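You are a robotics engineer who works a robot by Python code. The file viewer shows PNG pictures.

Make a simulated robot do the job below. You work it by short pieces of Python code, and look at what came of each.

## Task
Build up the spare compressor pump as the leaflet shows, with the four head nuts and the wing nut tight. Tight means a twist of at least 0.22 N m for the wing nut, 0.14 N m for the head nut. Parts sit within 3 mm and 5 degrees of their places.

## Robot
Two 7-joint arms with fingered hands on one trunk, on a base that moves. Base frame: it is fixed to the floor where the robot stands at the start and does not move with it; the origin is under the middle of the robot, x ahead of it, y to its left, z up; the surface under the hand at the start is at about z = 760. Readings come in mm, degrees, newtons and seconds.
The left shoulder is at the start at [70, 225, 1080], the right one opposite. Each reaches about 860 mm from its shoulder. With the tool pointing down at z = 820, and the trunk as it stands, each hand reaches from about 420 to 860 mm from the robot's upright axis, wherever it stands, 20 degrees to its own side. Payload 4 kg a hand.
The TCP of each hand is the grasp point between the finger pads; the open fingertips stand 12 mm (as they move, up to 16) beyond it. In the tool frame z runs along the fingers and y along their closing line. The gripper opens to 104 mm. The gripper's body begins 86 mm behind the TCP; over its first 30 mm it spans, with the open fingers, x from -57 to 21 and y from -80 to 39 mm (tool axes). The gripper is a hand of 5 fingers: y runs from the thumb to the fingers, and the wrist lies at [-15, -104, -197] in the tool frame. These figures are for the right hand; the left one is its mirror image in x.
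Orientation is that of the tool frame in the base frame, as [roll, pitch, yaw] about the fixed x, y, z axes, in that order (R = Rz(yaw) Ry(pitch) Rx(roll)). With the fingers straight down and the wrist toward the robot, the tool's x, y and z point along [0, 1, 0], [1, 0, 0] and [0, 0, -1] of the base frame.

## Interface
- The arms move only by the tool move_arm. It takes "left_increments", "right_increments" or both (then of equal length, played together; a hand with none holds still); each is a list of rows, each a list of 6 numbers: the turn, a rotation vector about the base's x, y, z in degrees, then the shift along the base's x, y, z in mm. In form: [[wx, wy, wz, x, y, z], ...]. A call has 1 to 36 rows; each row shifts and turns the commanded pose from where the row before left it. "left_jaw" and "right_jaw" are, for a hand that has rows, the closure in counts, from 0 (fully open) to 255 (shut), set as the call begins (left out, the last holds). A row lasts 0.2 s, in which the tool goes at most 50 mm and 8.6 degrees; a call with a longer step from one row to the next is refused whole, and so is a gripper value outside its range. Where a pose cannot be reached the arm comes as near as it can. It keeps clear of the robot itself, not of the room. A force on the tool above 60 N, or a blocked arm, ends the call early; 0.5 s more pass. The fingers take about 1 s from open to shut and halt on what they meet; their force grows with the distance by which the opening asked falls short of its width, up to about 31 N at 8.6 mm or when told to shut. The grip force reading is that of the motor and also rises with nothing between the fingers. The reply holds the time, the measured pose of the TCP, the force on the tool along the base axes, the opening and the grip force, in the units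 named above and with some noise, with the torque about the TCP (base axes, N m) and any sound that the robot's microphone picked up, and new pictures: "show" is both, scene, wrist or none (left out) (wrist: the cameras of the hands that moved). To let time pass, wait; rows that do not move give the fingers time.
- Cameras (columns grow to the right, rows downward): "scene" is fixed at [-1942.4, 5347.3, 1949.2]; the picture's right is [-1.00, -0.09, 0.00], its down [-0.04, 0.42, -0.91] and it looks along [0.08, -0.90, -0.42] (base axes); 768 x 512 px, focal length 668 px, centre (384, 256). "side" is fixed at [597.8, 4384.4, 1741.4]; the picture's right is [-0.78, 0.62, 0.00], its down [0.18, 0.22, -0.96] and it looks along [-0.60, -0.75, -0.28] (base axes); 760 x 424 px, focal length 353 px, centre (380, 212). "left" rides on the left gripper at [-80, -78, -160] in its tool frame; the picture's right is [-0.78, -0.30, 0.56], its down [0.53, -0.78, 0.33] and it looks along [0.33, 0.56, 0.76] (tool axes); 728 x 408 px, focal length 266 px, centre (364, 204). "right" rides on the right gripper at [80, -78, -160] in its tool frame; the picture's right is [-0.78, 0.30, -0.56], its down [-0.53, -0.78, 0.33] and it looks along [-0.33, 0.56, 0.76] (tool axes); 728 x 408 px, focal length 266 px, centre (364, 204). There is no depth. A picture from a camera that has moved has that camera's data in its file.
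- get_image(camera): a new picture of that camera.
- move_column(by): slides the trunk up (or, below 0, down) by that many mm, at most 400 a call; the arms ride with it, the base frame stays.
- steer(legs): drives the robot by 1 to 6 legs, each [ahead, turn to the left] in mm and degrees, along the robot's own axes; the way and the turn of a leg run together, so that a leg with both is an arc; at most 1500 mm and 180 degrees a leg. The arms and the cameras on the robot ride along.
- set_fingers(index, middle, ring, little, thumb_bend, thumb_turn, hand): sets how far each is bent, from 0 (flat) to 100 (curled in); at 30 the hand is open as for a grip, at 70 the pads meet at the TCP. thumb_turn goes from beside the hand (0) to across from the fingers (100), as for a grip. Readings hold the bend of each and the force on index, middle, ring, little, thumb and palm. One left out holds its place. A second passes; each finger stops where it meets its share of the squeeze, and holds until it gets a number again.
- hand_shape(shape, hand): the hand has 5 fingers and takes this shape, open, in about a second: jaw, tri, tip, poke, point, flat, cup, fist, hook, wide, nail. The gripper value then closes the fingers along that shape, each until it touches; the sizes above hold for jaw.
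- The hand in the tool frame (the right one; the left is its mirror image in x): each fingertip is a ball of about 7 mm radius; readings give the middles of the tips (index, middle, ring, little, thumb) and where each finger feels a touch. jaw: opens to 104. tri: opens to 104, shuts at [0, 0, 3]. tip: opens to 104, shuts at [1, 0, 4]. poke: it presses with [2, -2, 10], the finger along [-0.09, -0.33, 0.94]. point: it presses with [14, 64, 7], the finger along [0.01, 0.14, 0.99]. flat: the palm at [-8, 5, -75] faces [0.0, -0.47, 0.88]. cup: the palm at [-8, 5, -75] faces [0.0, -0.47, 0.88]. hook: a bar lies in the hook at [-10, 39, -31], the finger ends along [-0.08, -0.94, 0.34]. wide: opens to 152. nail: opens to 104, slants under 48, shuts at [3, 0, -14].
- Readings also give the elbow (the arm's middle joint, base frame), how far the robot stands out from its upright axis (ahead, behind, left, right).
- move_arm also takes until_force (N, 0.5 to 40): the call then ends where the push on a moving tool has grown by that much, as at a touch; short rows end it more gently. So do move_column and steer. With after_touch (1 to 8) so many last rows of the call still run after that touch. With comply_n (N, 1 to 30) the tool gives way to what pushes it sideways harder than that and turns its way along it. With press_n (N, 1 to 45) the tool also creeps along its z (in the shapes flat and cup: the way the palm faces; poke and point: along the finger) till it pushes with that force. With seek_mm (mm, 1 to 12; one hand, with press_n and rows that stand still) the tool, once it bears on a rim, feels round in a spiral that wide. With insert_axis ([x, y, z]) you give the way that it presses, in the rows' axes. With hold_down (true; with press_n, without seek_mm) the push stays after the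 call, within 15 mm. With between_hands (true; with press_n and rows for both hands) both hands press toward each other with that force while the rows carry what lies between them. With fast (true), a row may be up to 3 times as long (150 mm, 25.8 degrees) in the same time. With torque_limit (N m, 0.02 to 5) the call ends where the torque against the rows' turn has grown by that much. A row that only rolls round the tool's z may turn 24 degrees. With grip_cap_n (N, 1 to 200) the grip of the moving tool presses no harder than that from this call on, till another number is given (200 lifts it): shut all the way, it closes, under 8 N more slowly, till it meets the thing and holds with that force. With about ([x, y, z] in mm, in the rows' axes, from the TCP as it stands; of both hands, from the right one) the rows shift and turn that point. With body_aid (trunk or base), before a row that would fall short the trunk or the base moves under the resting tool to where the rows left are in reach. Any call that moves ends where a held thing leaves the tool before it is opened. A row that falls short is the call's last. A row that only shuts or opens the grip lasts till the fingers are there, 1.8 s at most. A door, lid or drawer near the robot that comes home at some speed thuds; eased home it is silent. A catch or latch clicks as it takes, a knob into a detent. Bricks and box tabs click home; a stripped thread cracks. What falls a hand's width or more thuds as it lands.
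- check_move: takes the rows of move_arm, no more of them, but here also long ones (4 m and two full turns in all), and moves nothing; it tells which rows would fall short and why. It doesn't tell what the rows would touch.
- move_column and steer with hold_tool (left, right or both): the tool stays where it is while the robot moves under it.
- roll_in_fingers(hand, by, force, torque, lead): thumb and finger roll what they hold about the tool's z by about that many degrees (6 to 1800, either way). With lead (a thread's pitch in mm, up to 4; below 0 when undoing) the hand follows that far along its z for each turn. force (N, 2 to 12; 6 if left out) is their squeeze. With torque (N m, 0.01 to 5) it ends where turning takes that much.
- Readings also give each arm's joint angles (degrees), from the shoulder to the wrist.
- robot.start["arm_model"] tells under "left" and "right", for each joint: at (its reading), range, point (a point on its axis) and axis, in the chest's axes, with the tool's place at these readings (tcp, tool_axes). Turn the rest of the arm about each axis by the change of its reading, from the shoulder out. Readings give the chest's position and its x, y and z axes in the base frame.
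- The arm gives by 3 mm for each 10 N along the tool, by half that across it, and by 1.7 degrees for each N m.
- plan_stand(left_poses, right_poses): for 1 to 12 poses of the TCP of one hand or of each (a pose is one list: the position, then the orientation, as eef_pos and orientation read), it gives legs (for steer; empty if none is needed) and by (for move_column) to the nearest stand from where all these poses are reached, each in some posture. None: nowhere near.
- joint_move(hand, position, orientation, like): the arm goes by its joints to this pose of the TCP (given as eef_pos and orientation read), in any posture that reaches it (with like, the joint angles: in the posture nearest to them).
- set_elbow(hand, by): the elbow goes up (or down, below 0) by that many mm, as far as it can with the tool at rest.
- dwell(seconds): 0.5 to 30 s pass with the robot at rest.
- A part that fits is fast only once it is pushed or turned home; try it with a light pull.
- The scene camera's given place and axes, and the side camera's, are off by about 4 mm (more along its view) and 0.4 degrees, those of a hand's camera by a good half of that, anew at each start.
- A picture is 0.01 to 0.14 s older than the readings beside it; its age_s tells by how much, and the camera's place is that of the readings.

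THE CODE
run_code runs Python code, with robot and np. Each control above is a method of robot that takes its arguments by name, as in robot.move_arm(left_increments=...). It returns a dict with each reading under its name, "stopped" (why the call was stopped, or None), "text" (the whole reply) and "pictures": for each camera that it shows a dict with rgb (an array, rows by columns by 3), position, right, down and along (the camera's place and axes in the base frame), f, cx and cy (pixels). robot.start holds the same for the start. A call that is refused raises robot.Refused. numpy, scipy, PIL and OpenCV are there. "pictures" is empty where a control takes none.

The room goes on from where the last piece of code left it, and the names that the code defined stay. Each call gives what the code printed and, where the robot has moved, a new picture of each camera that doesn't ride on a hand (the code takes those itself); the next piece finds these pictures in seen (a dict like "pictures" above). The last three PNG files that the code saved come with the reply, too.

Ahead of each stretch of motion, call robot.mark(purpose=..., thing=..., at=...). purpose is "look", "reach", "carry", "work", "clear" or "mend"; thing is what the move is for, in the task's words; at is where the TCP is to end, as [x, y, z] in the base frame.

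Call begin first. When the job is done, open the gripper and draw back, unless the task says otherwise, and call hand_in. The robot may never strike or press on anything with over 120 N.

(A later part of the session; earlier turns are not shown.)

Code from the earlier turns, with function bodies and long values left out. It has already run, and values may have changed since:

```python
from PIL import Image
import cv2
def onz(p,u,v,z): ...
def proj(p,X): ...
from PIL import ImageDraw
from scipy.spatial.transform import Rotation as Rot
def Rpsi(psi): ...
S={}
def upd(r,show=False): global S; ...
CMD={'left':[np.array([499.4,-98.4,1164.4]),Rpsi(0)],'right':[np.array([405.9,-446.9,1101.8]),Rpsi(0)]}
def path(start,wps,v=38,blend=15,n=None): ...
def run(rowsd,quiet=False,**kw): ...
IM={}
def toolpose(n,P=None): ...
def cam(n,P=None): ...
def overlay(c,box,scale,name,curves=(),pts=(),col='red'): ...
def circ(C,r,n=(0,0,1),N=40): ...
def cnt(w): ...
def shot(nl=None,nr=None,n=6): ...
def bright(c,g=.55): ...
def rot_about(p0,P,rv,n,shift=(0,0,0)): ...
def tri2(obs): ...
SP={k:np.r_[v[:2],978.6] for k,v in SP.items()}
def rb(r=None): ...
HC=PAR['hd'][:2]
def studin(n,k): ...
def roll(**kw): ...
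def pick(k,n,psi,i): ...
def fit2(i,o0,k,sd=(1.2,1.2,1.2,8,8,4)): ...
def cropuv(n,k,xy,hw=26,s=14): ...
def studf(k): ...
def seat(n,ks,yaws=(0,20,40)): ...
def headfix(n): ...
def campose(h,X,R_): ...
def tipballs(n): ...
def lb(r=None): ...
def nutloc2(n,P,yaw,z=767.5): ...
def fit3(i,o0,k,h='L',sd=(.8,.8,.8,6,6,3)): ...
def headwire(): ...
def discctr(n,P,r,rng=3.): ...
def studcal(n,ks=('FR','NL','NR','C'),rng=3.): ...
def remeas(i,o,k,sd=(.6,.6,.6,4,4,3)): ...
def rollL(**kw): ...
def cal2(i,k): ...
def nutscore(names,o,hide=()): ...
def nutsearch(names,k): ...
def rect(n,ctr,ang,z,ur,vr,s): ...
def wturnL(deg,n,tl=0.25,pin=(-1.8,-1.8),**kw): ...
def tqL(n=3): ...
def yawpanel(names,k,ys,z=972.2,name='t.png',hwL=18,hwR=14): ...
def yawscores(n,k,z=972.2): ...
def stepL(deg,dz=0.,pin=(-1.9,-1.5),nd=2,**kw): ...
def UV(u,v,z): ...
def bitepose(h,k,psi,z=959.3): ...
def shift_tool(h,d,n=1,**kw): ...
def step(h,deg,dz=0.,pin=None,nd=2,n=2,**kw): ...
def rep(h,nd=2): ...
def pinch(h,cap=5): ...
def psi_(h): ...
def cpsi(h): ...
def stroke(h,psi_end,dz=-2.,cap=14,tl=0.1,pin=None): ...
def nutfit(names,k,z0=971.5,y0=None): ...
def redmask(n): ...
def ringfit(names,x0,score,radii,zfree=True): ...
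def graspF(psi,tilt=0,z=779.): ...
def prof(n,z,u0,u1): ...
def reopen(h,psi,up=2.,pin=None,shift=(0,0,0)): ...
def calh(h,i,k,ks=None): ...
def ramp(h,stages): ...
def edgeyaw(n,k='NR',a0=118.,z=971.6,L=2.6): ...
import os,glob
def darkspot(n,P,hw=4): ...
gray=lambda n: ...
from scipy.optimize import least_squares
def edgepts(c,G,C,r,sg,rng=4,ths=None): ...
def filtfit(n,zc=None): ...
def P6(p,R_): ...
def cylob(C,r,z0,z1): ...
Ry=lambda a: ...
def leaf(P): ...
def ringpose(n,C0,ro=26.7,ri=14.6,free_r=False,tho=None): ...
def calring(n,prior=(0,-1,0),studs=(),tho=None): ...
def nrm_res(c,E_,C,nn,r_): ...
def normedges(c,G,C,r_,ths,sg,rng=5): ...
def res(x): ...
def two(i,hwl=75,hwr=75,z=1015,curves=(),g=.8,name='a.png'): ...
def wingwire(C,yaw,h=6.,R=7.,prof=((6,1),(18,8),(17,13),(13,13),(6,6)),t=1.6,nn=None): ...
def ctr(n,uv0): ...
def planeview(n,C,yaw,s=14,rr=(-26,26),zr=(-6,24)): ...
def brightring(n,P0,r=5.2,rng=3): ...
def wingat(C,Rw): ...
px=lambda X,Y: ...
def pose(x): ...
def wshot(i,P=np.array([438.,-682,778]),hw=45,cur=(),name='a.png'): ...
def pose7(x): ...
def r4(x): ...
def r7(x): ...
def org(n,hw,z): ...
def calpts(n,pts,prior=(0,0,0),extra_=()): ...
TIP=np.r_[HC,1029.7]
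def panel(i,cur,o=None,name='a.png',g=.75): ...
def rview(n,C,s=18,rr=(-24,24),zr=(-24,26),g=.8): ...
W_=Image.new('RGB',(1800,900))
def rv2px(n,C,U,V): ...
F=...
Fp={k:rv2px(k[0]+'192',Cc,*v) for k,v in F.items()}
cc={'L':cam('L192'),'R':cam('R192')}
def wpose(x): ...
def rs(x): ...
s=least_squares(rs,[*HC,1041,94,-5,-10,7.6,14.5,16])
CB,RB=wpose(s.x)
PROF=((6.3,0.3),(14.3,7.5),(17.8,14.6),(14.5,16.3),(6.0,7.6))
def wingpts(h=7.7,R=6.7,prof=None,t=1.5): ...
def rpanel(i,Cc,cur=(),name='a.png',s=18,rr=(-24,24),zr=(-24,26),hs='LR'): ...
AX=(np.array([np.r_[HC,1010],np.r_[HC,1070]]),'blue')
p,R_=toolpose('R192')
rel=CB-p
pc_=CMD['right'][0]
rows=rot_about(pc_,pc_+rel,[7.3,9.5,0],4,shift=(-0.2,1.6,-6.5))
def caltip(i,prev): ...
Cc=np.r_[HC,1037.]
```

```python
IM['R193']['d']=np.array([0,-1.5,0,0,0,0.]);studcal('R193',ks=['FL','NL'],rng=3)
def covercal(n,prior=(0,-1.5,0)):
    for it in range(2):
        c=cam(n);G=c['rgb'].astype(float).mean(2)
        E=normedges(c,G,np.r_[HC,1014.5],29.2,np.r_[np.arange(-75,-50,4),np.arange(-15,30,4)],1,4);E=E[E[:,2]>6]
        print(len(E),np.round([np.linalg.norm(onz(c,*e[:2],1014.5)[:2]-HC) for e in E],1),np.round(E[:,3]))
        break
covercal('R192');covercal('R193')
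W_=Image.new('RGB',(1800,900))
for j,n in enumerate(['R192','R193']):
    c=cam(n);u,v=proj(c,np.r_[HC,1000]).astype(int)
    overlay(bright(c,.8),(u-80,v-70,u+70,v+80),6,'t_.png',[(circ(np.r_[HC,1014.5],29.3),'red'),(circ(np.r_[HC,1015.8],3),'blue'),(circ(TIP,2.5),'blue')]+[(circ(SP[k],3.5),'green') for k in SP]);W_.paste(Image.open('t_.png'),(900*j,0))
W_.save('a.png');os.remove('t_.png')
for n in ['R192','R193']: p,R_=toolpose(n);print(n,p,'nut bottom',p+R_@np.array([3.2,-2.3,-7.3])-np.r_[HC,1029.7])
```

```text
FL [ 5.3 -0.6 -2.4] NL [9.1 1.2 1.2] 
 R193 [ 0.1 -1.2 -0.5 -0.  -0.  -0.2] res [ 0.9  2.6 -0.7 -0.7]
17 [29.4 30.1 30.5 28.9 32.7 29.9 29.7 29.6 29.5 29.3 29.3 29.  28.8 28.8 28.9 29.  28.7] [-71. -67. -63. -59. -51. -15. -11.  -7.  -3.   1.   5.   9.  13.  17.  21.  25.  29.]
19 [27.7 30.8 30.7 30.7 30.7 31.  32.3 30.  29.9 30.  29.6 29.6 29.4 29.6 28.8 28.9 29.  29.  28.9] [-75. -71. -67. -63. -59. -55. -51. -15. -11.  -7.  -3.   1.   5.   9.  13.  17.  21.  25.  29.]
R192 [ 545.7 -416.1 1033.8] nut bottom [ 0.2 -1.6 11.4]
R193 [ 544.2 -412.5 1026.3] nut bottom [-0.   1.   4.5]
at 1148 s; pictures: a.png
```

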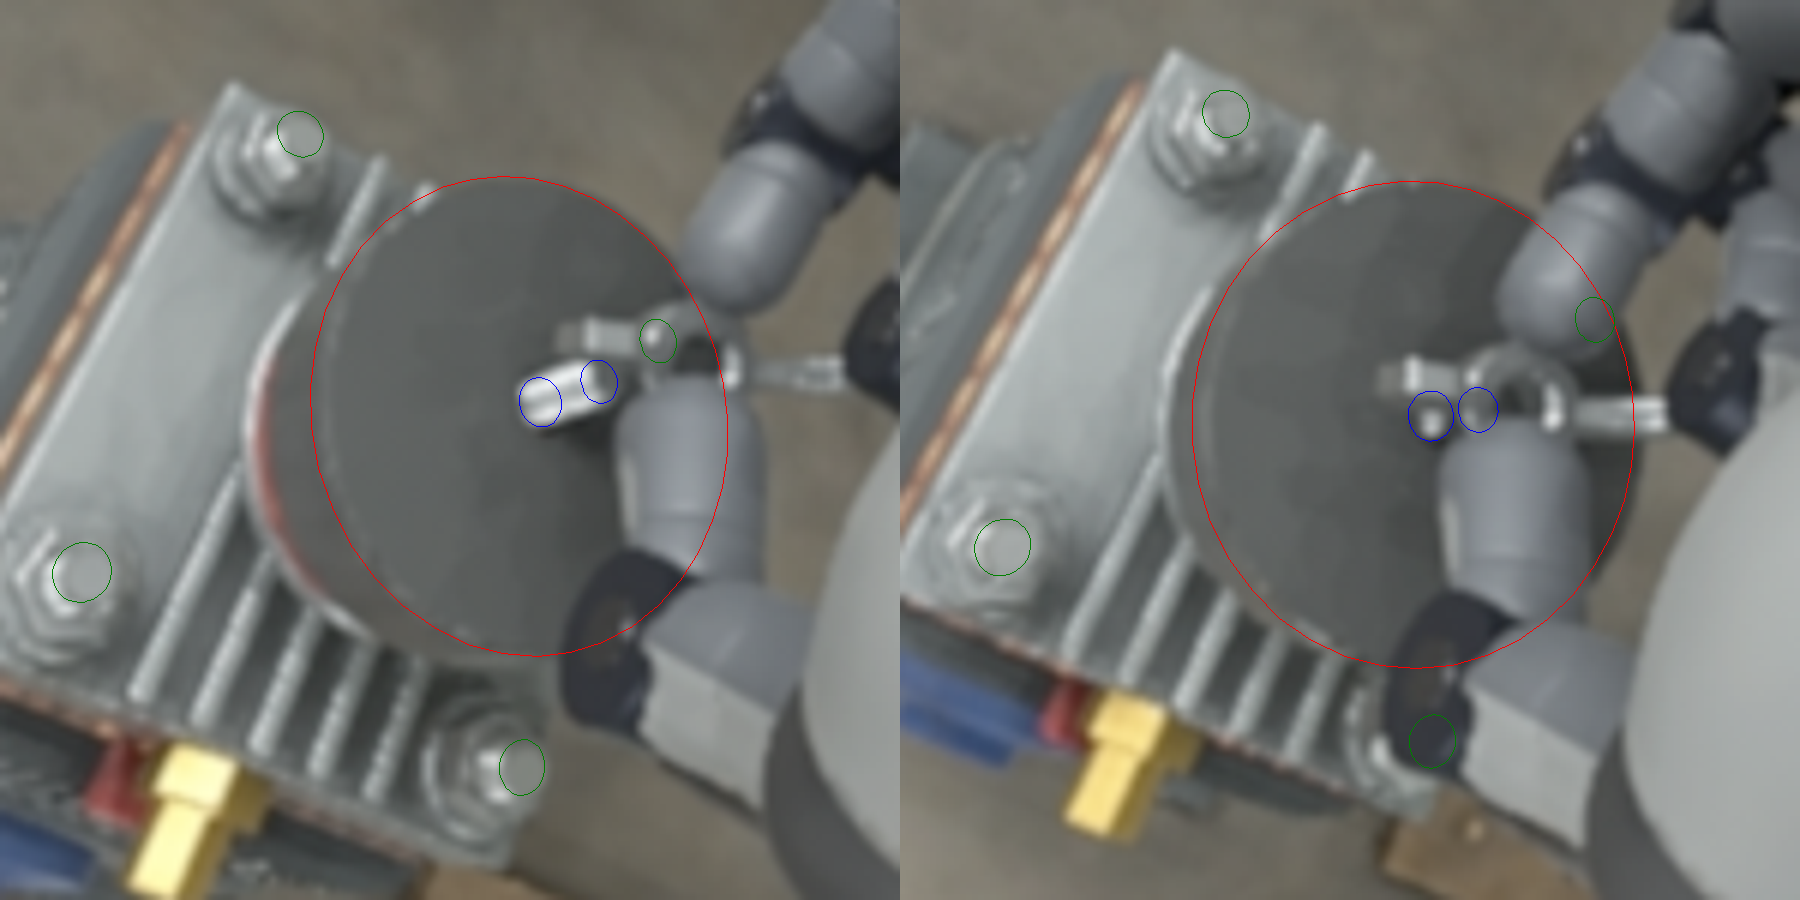

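```python
IM['R193']['d'][:2]-=np.array([0.3,-0.65])
Cc=np.r_[HC,1037.];cL,cR=cam('L193'),cam('R193')
p2,R2=toolpose('R192');p3,R3=toolpose('R193');Cb=p3+R3@R2.T@(CB-p2);Rb=R3@R2.T@RB;print(Cb-TIP,Rb[:,2])
topR=proj(cam('R192'),CB+RB@[0,0,8.1]);print('top px in R192',topR,'pred R193',proj(cR,Cb+Rb@[0,0,8.1]))
topL=rv2px('L193',Cc,0.7,3.1);botL=rv2px('L193',Cc,0.95,-4.5)
top=tri2([('L193',topL),('R193',topR)]);print('top',top-TIP,'tip check',proj(cL,TIP)-rv2px('L193',Cc,-0.2,-7.0))
Cb2=top-Rb@[0,0,8.1];print('bottom',Cb2-TIP)
rpanel(193,Cc,[AX]+[(w,'red') for w in wingat(Cb2,Rb)]+[(circ(TIP,2.5),'blue'),(circ(np.r_[HC,1015.8],3),'blue')])
```

```text
[-0.4  1.7  4.4] [0. 0. 1.]
top px in R192 [367.  253.1] pred R193 [367.  253.1]
top [-0.3  1.  10.7] tip check [0.2 0.3]
bottom [-0.3  0.9  2.6]
at 1148 s; pictures: a.png
```

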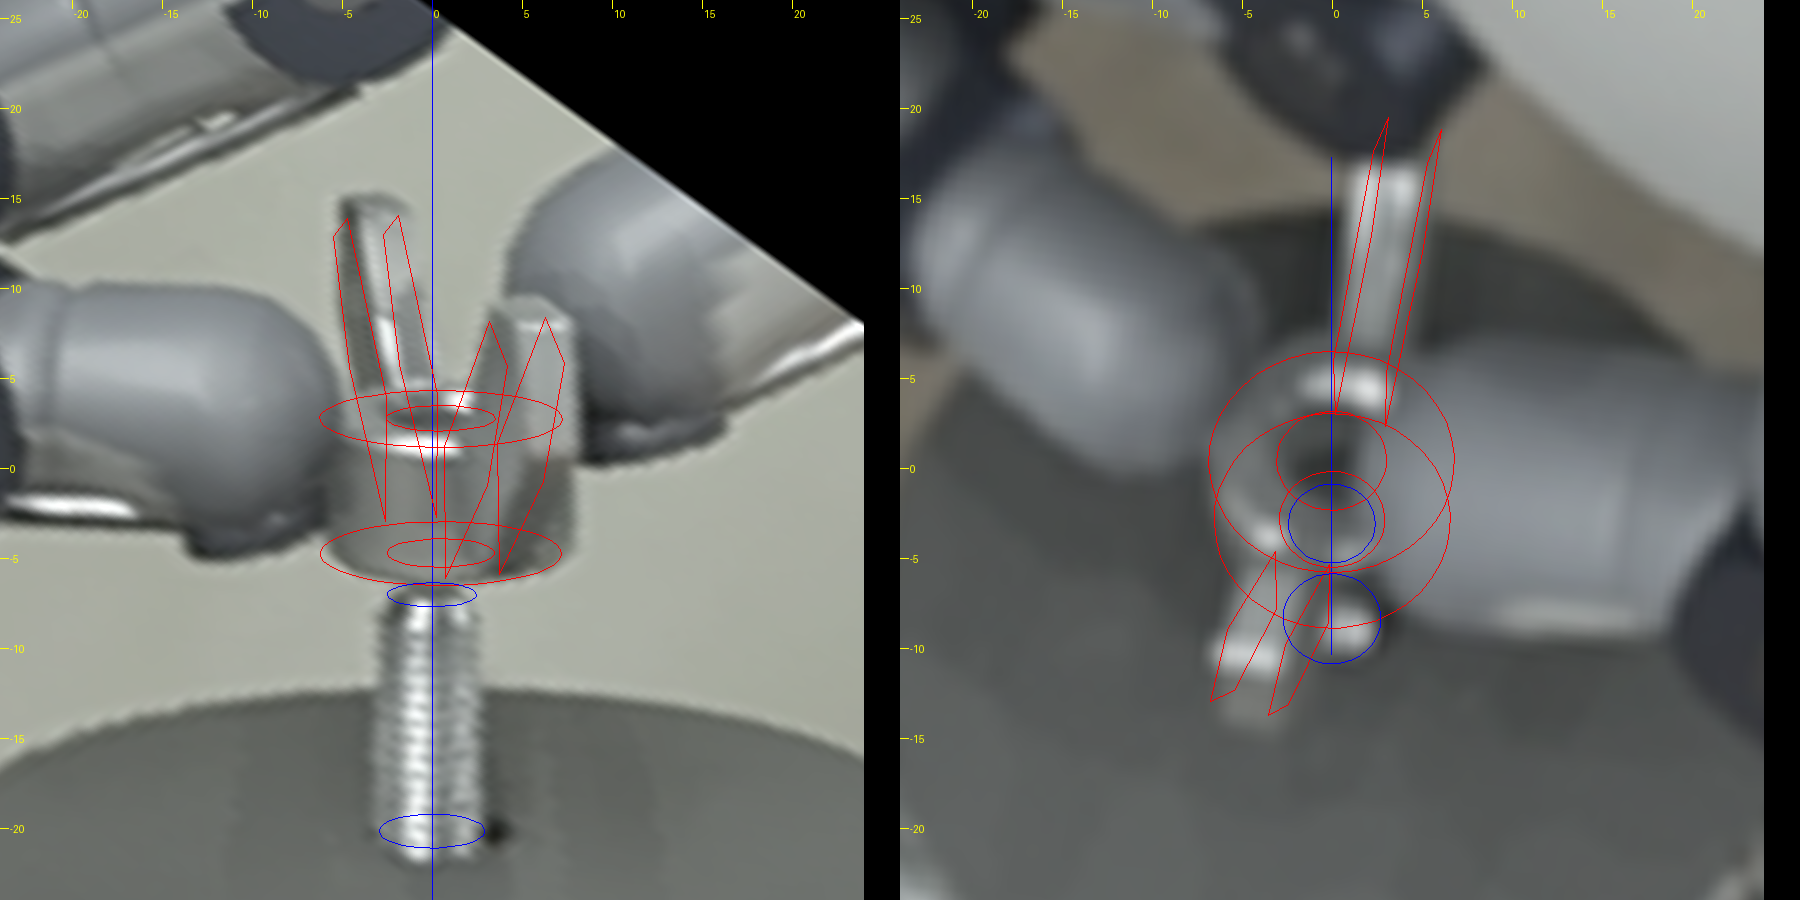

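```python
rows=[[0,0,0,0.5,-0.5,-0.8],[0,0,0,0.35,-0.35,-0.8]]+[[0,0,0,0,0,-0.8]]*5
run({'right':rows},until_force=1.5);rb()
shot(nl='L194',nr='R194',n=10);caltip(194,193)
rpanel(194,np.r_[HC,1034.],[AX])
```

```text
STOPPED: stopped in row 6 (right hand): the force on the tool changed by as much as was asked; the commanded pose now lies on the row's line, as far along as the tool got
right t 1149.1 pos [544.1, -411.6, 1022.6] cmd [ 544.1 -411.6 1022.6] rpy [-169.0, -4.6, 74.6] F [0.7, 0.4, -0.4] T [-0.02, 0.0, 0.01] 
  w 8.8 gf 3.3 [2.9, 0.1, 0.1, 0.0, 2.7, 0.0] q [85.4, 28.2, -58.1, 91.2, 70.4, -97.8, 42.1] el [232.8, -545.7, 1081.3] chest z 1095.8
  >> right_touch: [[1.8, 5.3, -10.1], -, -, -, [-0.2, -8.0, -7.4]] | right joints allow a turn about the tool's z of: [110.0, -100.0] | stopped in row 6 (right hand): the force on the tool changed by as much as was asked; the commanded pose now lies on the row's line, as far along as the tool got
t 1149.1 pos [544.1, -411.6, 1022.6] yaw [-169.0, -4.6, 74.6] F [0.7, 0.4, -0.4] T [-0.02, 0.0, 0.01] w 8.8 gf 3.3 [2.9, 0.1, 0.1, 0.0, 2.7, 0.0] 
   tips [2.4, 10.8, -12.2] [3.4, -12.4, -16.7] touch [[1.8, 5.3, -10.1], None, None, None, [-0.2, -8.0, -7.4]] None
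at 1149 s; pictures: scene, side, a.png
```

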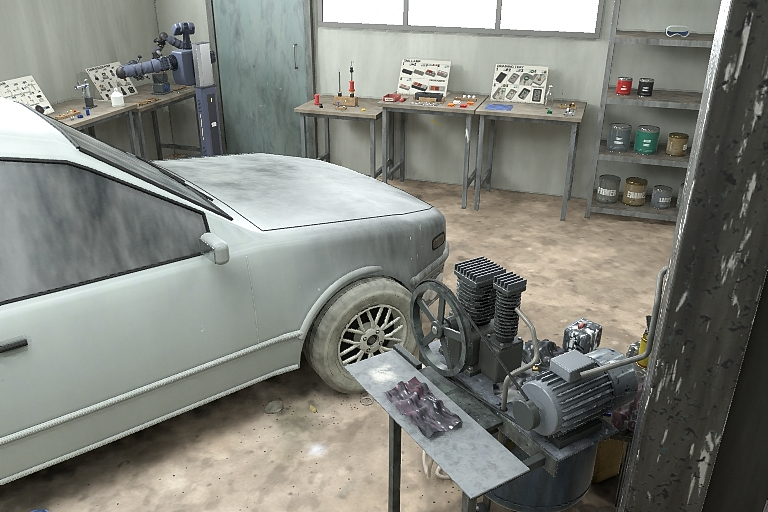

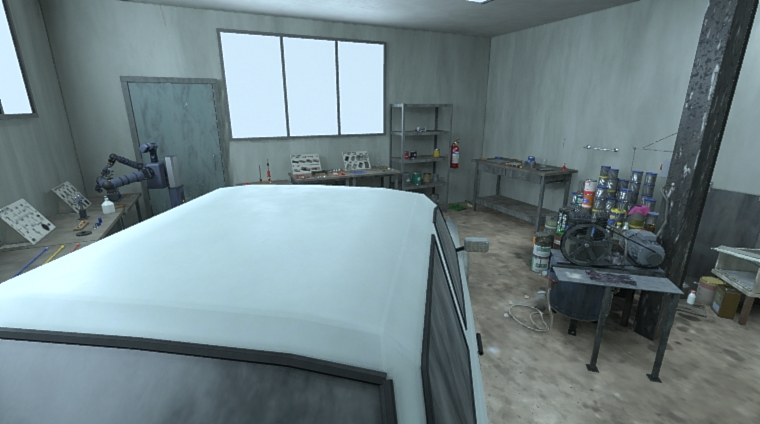

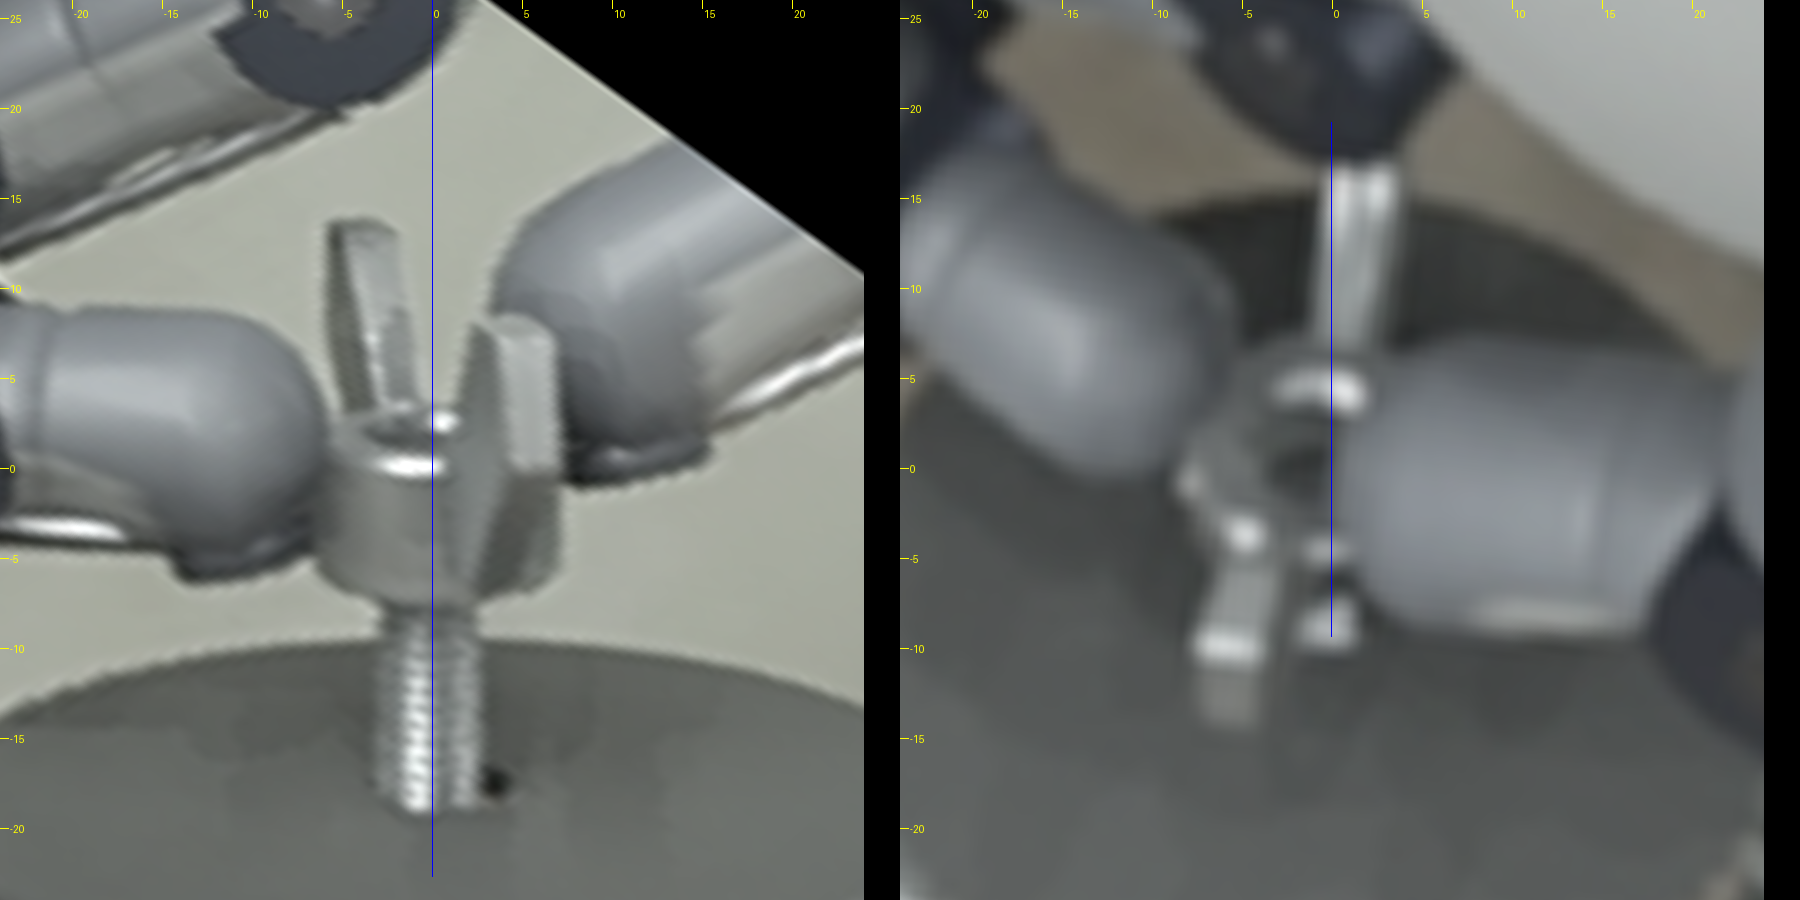

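```python
run({'right':[[0,0,0,0,0,-0.8]]*7},until_force=2.2);rb()
shot(nl='L195',nr='R195',n=10);caltip(195,194)
rpanel(195,np.r_[HC,1034.],[AX])
```

```text
STOPPED: stopped in row 7 (right hand): the force on the tool changed by as much as was asked; the commanded pose now lies on the row's line, as far along as the tool got
right t 1151.4 pos [544.6, -412.4, 1018.2] cmd [ 544.6 -412.4 1018.2] rpy [-169.0, -4.6, 74.5] F [-0.2, 0.1, 0.7] T [-0.02, -0.01, -0.02] 
  w 8.8 gf 2.8 [3.0, 0.1, 0.0, 0.1, 3.2, 0.0] q [84.8, 28.3, -58.3, 91.4, 70.1, -97.3, 42.1] el [231.9, -545.2, 1082.2] chest z 1095.8
  >> right_touch: [[1.5, 6.4, -9.1], -, -, -, [-0.7, -8.2, -9.2]] | right joints allow a turn about the tool's z of: [120.0, -100.0] | stopped in row 7 (right hand): the force on the tool changed by as much as was asked; the commanded pose now lies on the row's line, as far along as the tool got
t 1151.4 pos [544.6, -412.4, 1018.2] yaw [-169.0, -4.6, 74.5] F [-0.2, 0.1, 0.7] T [-0.02, -0.01, -0.02] w 8.8 gf 2.8 [3.0, 0.1, 0.0, 0.1, 3.2, 0.0] 
   tips [3.1, 11.1, -13.4] [3.4, -12.4, -16.7] touch [[1.5, 6.4, -9.1], None, None, None, [-0.7, -8.2, -9.2]] None
at 1151 s; pictures: scene, side, a.png
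```

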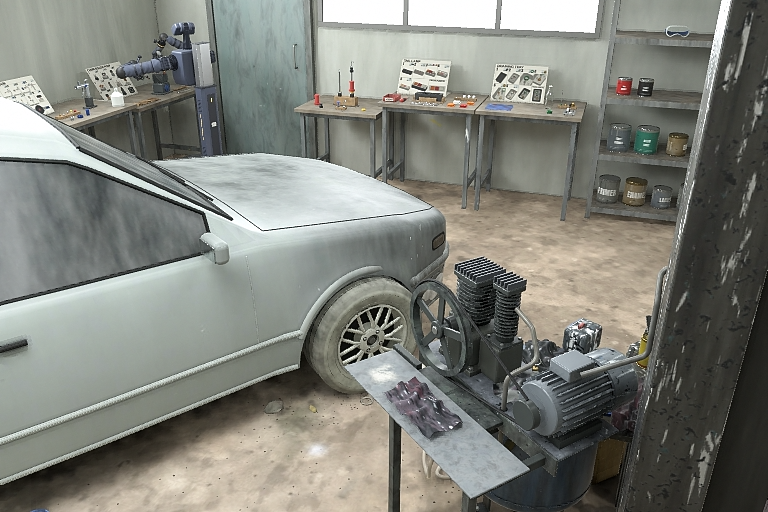

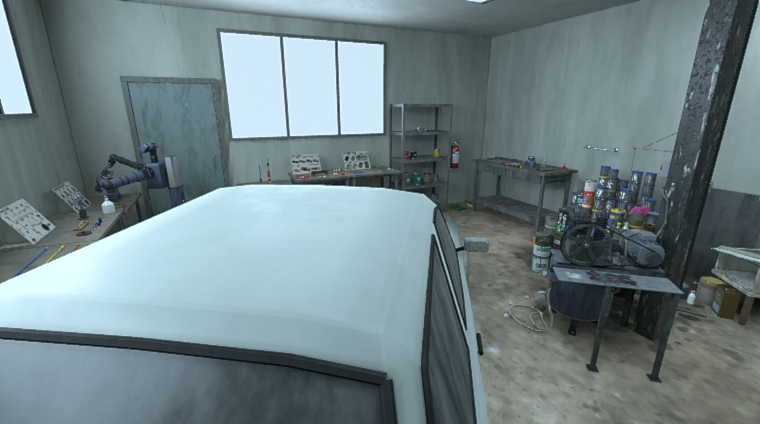

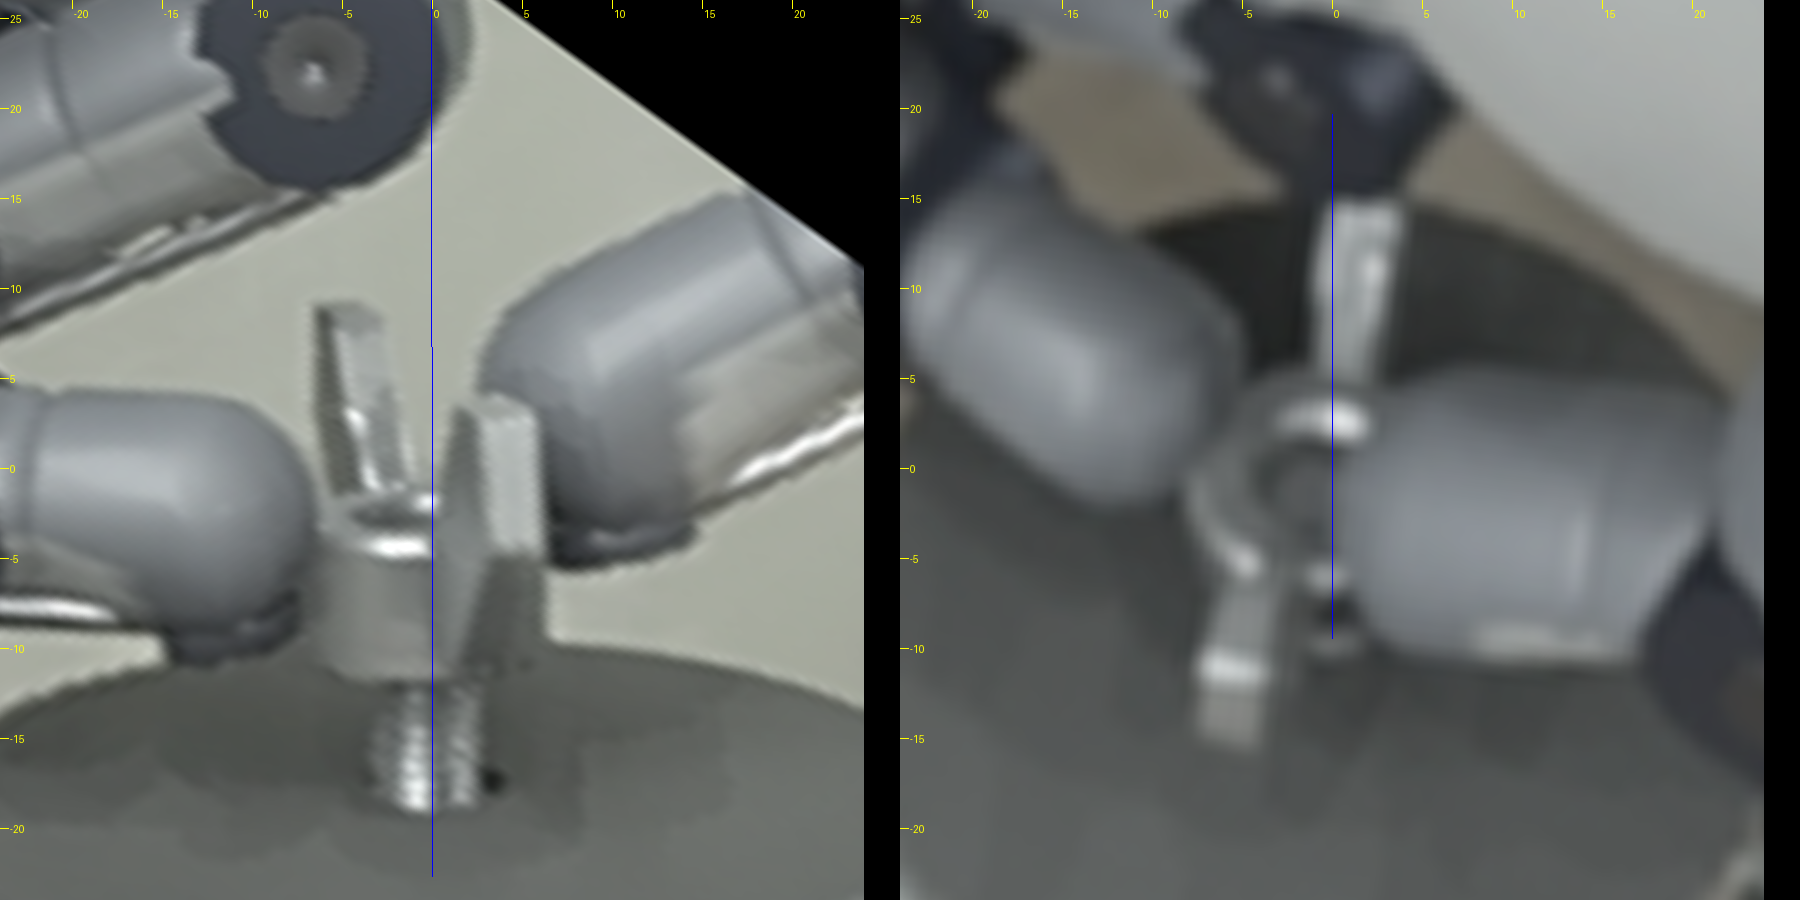

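```python
RP=Rpsi(-15);CSR=np.array([544.3,-409.6])
p0,R0=CMD['right'];up=np.r_[CSR+[6,0],1060.]
robot.mark(purpose='reach',thing='wing nut',at=[float(CSR[0]+16),float(CSR[1]),1036.])
rows=[[0,0,0,0,0,0.3],[0,0,0,0,0,0.5]]+path([p0+[0,0,0.8],R0],[(p0+[0,0,18],R0),(up,RP)],16,6)
run({'right':rows},right_jaw=cnt(30),grip_cap_n=200)
upd(robot.hand_shape(shape='poke',hand='right'));print(S['right_fingertips'],S['right_eef_pos'],S['right_grip_width'],S['right_bend'])
shot(nl='L196',nr='R196',n=10);caltip(196,195)
rpanel(196,np.r_[HC,1034.],[AX],s=12,rr=(-37,38),zr=(-35,40))
```

```text
right t 1154.6 pos [548.4, -409.4, 1060.5] cmd [ 550.3 -409.6 1060. ] rpy [180.0, 0.1, 75.1] F [0.5, 1.0, -1.0] T [0.01, 0.03, -0.03] 
  w 30.0 gf 0.1 [0.0, 0.1, 0.0, 0.0, 0.1, 0.0] q [88.2, 29.0, -58.1, 98.1, 63.5, -96.3, 44.4] el [228.0, -549.8, 1094.5] chest z 1095.8
  >> right joints allow a turn about the tool's z of: [130.0, -120.0]
[[2.5, 5.9, 4.8], [-8.6, -3.1, -41.5], [-26.0, -7.9, -51.4], [-37.9, -9.3, -56.2], [11.0, 2.6, -39.4]] [548.2, -409.2, 1060.5] 0.0 [67.0, 90.0, 92.0, 93.0, 100.0, 95.0]
at 1156 s; pictures: scene, side, a.png
```

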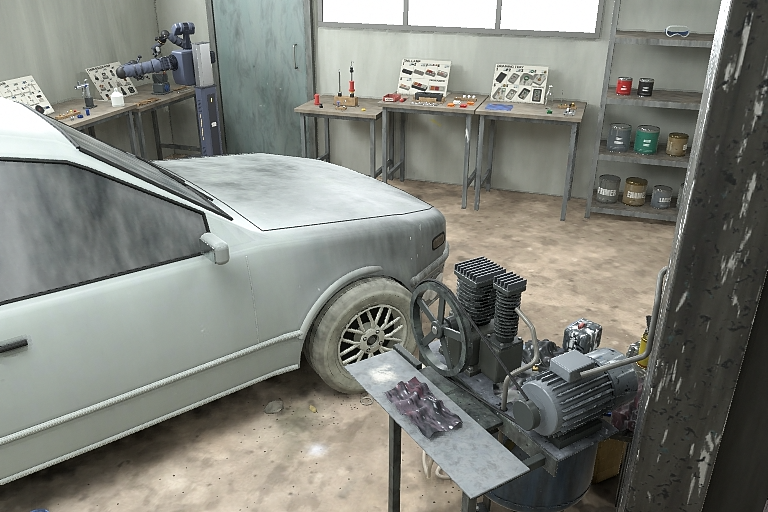

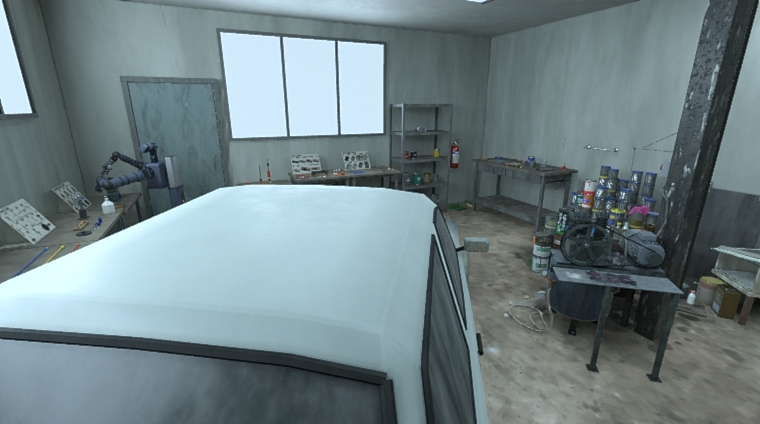

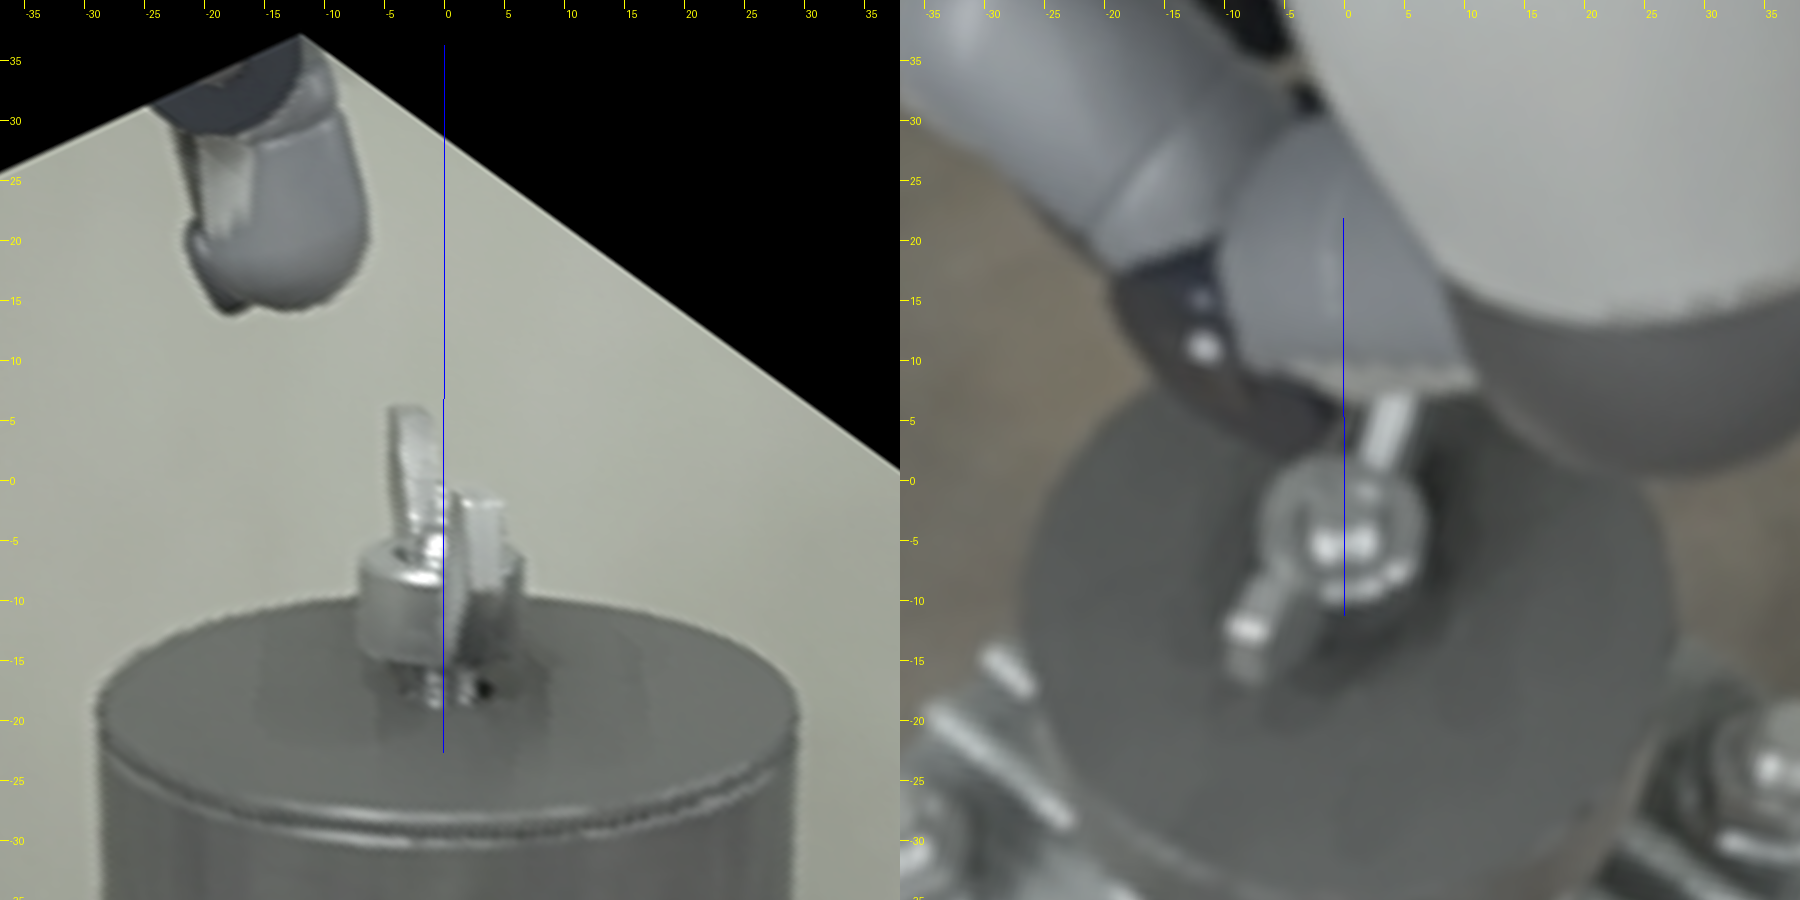

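```python
g=robot.get_image(camera='right');print({k:g[k] for k in g if k.startswith('right') or k=='time'})
IM['R196']['d']=np.array([0,-1.5,0,0,0,0.]);studcal('R196',ks=['FL','NL','NR'],rng=4);p,R_=toolpose('R196');print(p,IM['R196']['pos'])
for t in ([2.5,5.9,4.8],[2.6,0.3,3.4]):
    b=p+R_@np.array(t);print(t,b-np.r_[HC,1034],(b[:2]-HC)@[-.977,.215])
c=cam('R196');u,v=proj(c,np.r_[HC,1035]).astype(int);overlay(bright(c,.8),(u-100,v-100,u+100,v+80),5,'a.png',[(circ(SP[k],3.5),'green') for k in SP]+[(circ(TIP,2.5),'blue')])
```

```text
{}
FL [ 6.5 -0.2  1.2] NL [ 7.6 -0.4  1.8] NR [9.4 0.  2. ] 
 R196 [ 1.4 -1.5 -0.4 -0.  -0.   0. ] res [ 0.   0.1  0.   0.  -0.1 -0.2]
[ 550.6 -409.9 1059.6] [ 549.2 -408.4 1060. ]
[2.5, 5.9, 4.8] [12.8  1.8 20.8] -12.14964326200868
[2.6, 0.3, 3.4] [ 7.4  3.3 22.2] -6.554659562109932
at 1156 s; pictures: a.png
```

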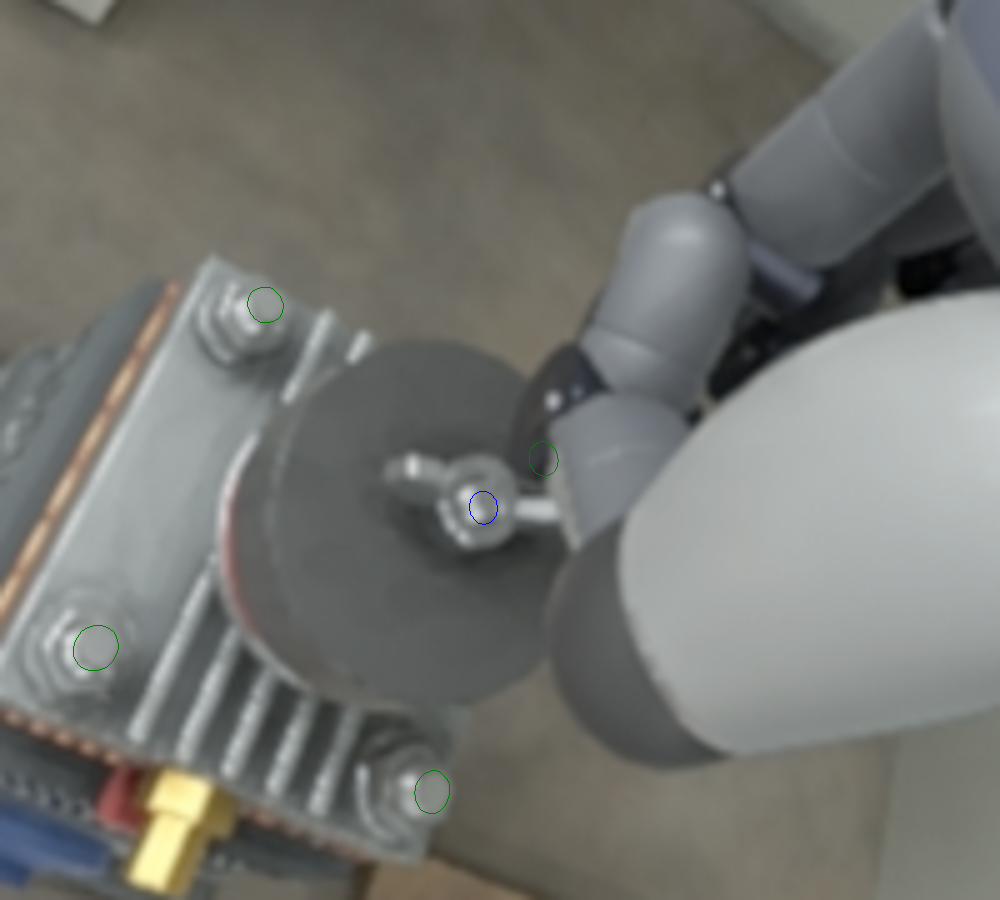

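```python
TC=np.array([536.6,-411.5]);RHO=16.
def circrows(a0,deg,z0,z1,step=30.,rho=RHO,ease=True):
    n=int(round(abs(deg)/step));w=np.ones(n)
    if ease: w=np.r_[.5,w[:-1],.5]
    t=np.r_[0,np.cumsum(w)]/w.sum();A=np.radians(a0-deg*t);P=np.c_[TC[0]+rho*np.cos(A),TC[1]+rho*np.sin(A),z0+(z1-z0)*t]
    return [[0,0,0,*map(float,d_)] for d_ in np.diff(P,axis=0)]
st=np.r_[TC+[RHO,0],1035.4]
robot.mark(purpose='work',thing='wing nut',at=[float(st[0]),float(st[1]),1034.])
rows=path(CMD['right'],[(st+[0,0,12],RP),(st,RP)],10,4)+circrows(0,720,1035.4,1034.4)
print(len(rows));run({'right':rows});print(S['right_finger forces'],S['right_fingertips'][0]);ANG=-720
shot(nl='L197',nr='R197',n=10);caltip(197,196)
rpanel(197,np.r_[HC,1034.],[AX],s=12,rr=(-37,38),zr=(-35,40))
```

```text
30
right t 1162.7 pos [549.2, -412.0, 1038.4] cmd [ 552.6 -411.5 1034.4] rpy [179.9, 0.1, 75.1] F [-2.8, -3.3, 5.3] T [-0.11, 0.05, -0.04] 
  w 0.0 gf 0.0 [1.4, 0.0, 0.0, 0.1, 0.1, 0.0] q [85.2, 30.0, -58.5, 99.7, 61.5, -94.7, 44.7] el [221.3, -551.2, 1079.7] chest z 1097.8
  >> right_touch: [[5.3, 4.1, 7.8], -, -, -, -] | right joints allow a turn about the tool's z of: [130.0, -120.0]
[1.4, 0.0, 0.0, 0.1, 0.1, 0.0] [1.8, 0.1, 3.0]
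at 1163 s; pictures: scene, side, a.png
```

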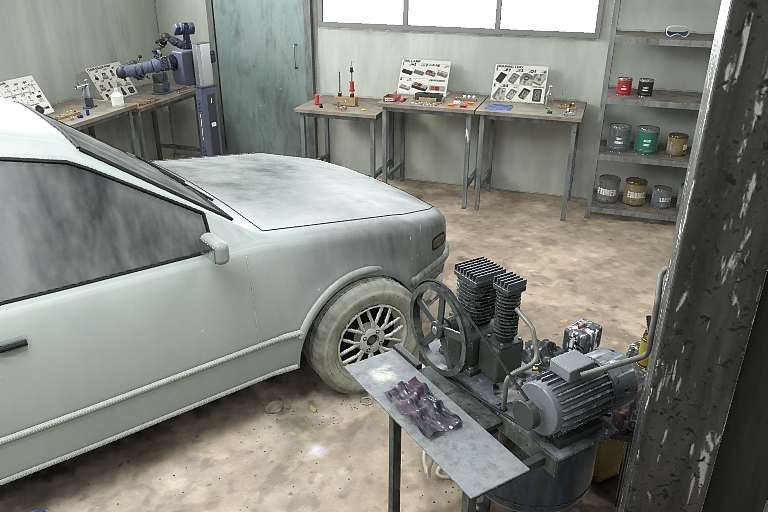

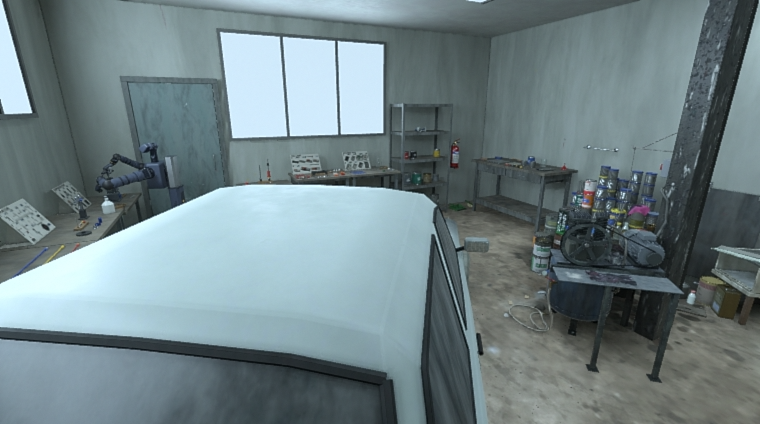

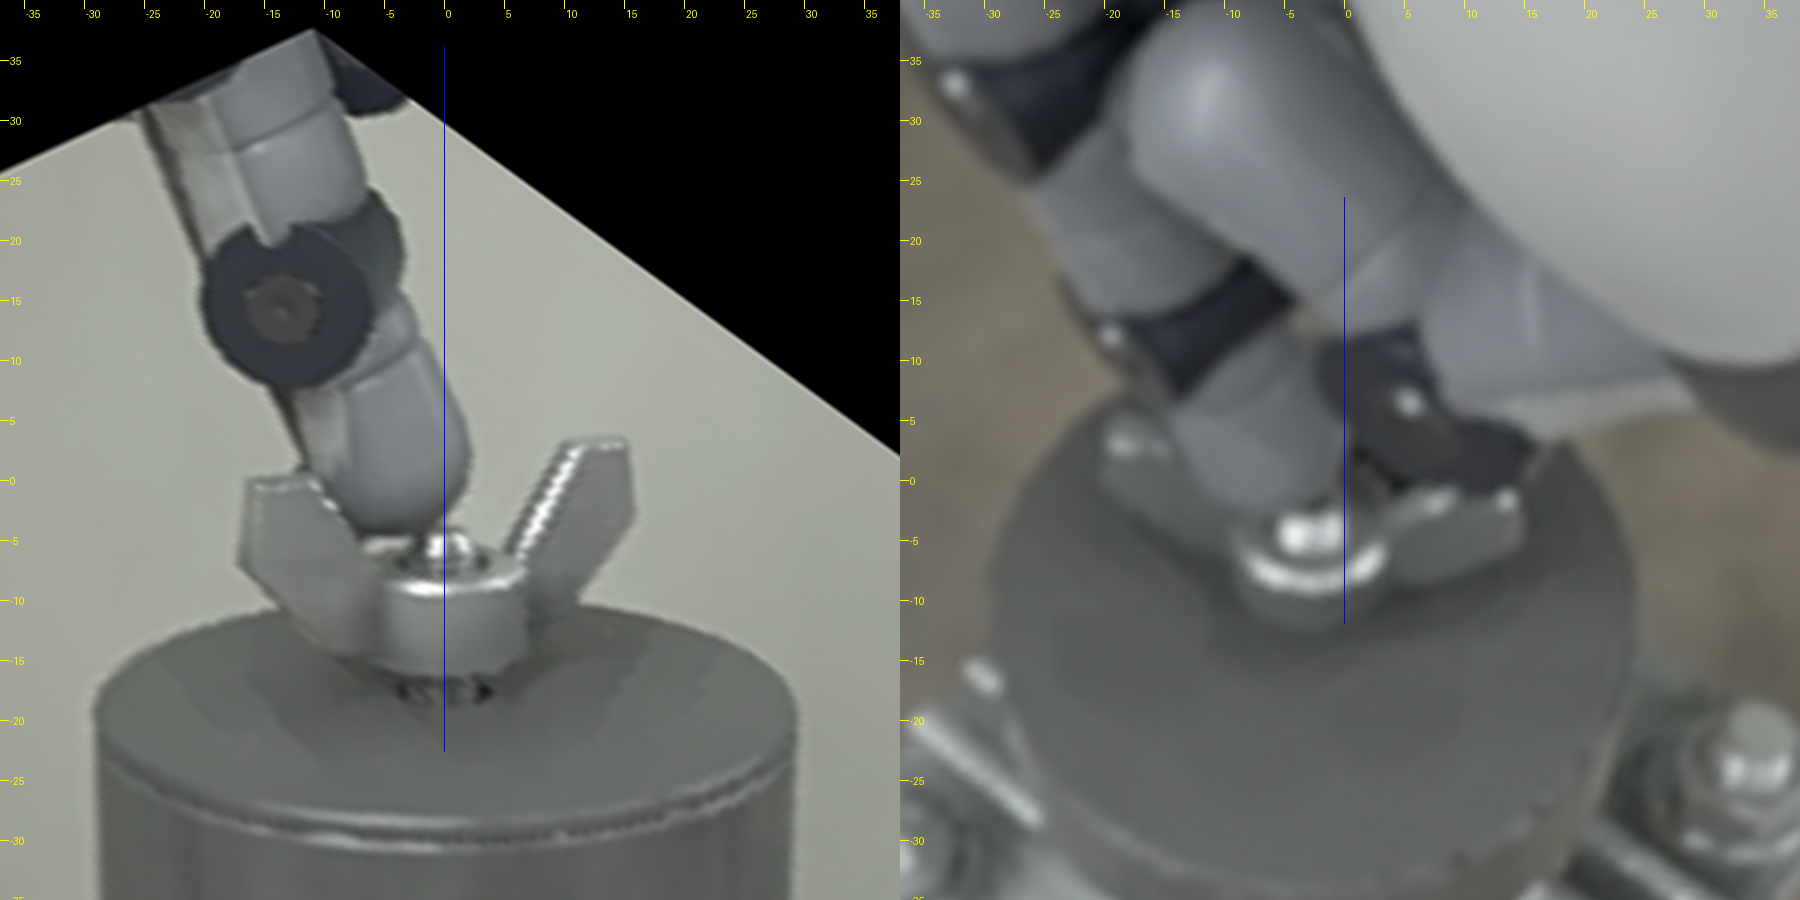

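```python
IM['R197']['d']=np.array([0,-1.5,0,0,0,0.]);studcal('R197',ks=['FL','NL','NR'],rng=4);p,R_=toolpose('R197');print(p,IM['R197']['pos'])
b=p+R_@np.array([1.9,0.2,3.1]);print(b-np.r_[HC,1034],(b[:2]-HC)@[-.977,.215])
def wingcur(yaw,zb): return [(w,'red') for w in wingat(np.r_[HC,zb],Rot.from_euler('z',yaw,degrees=True).as_matrix())]
PROF=((6.5,0.3),(13.5,4.5),(17.2,9.8),(16.3,17.0),(11.5,17.2),(6.0,8))
def sph(C,n,r=7):
    d=cam(n)['position']-C;return circ(C,r,d/np.linalg.norm(d))
rpanel(197,np.r_[HC,1034.],[AX]+wingcur(10,1019.0)+[(sph(b,'L197'),'green'),(sph(b,'R197'),'yellow')],s=12,rr=(-37,38),zr=(-35,40))
```

```text
FL [ 6.8 -0.8 -0.2] NL [10.4 -1.2 -0.4] NR [10.  -0.8  0. ] 
 R197 [-0.  -2.3  0.  -0.  -0.   0. ] res [-0.  -0.1  0.1  0.2 -0.1 -0.1]
[ 550.5 -413.6 1037.7] [ 550.6 -411.3 1037.6]
[ 7.1 -1.   0.6] -7.158060765115471
at 1163 s; pictures: a.png
```

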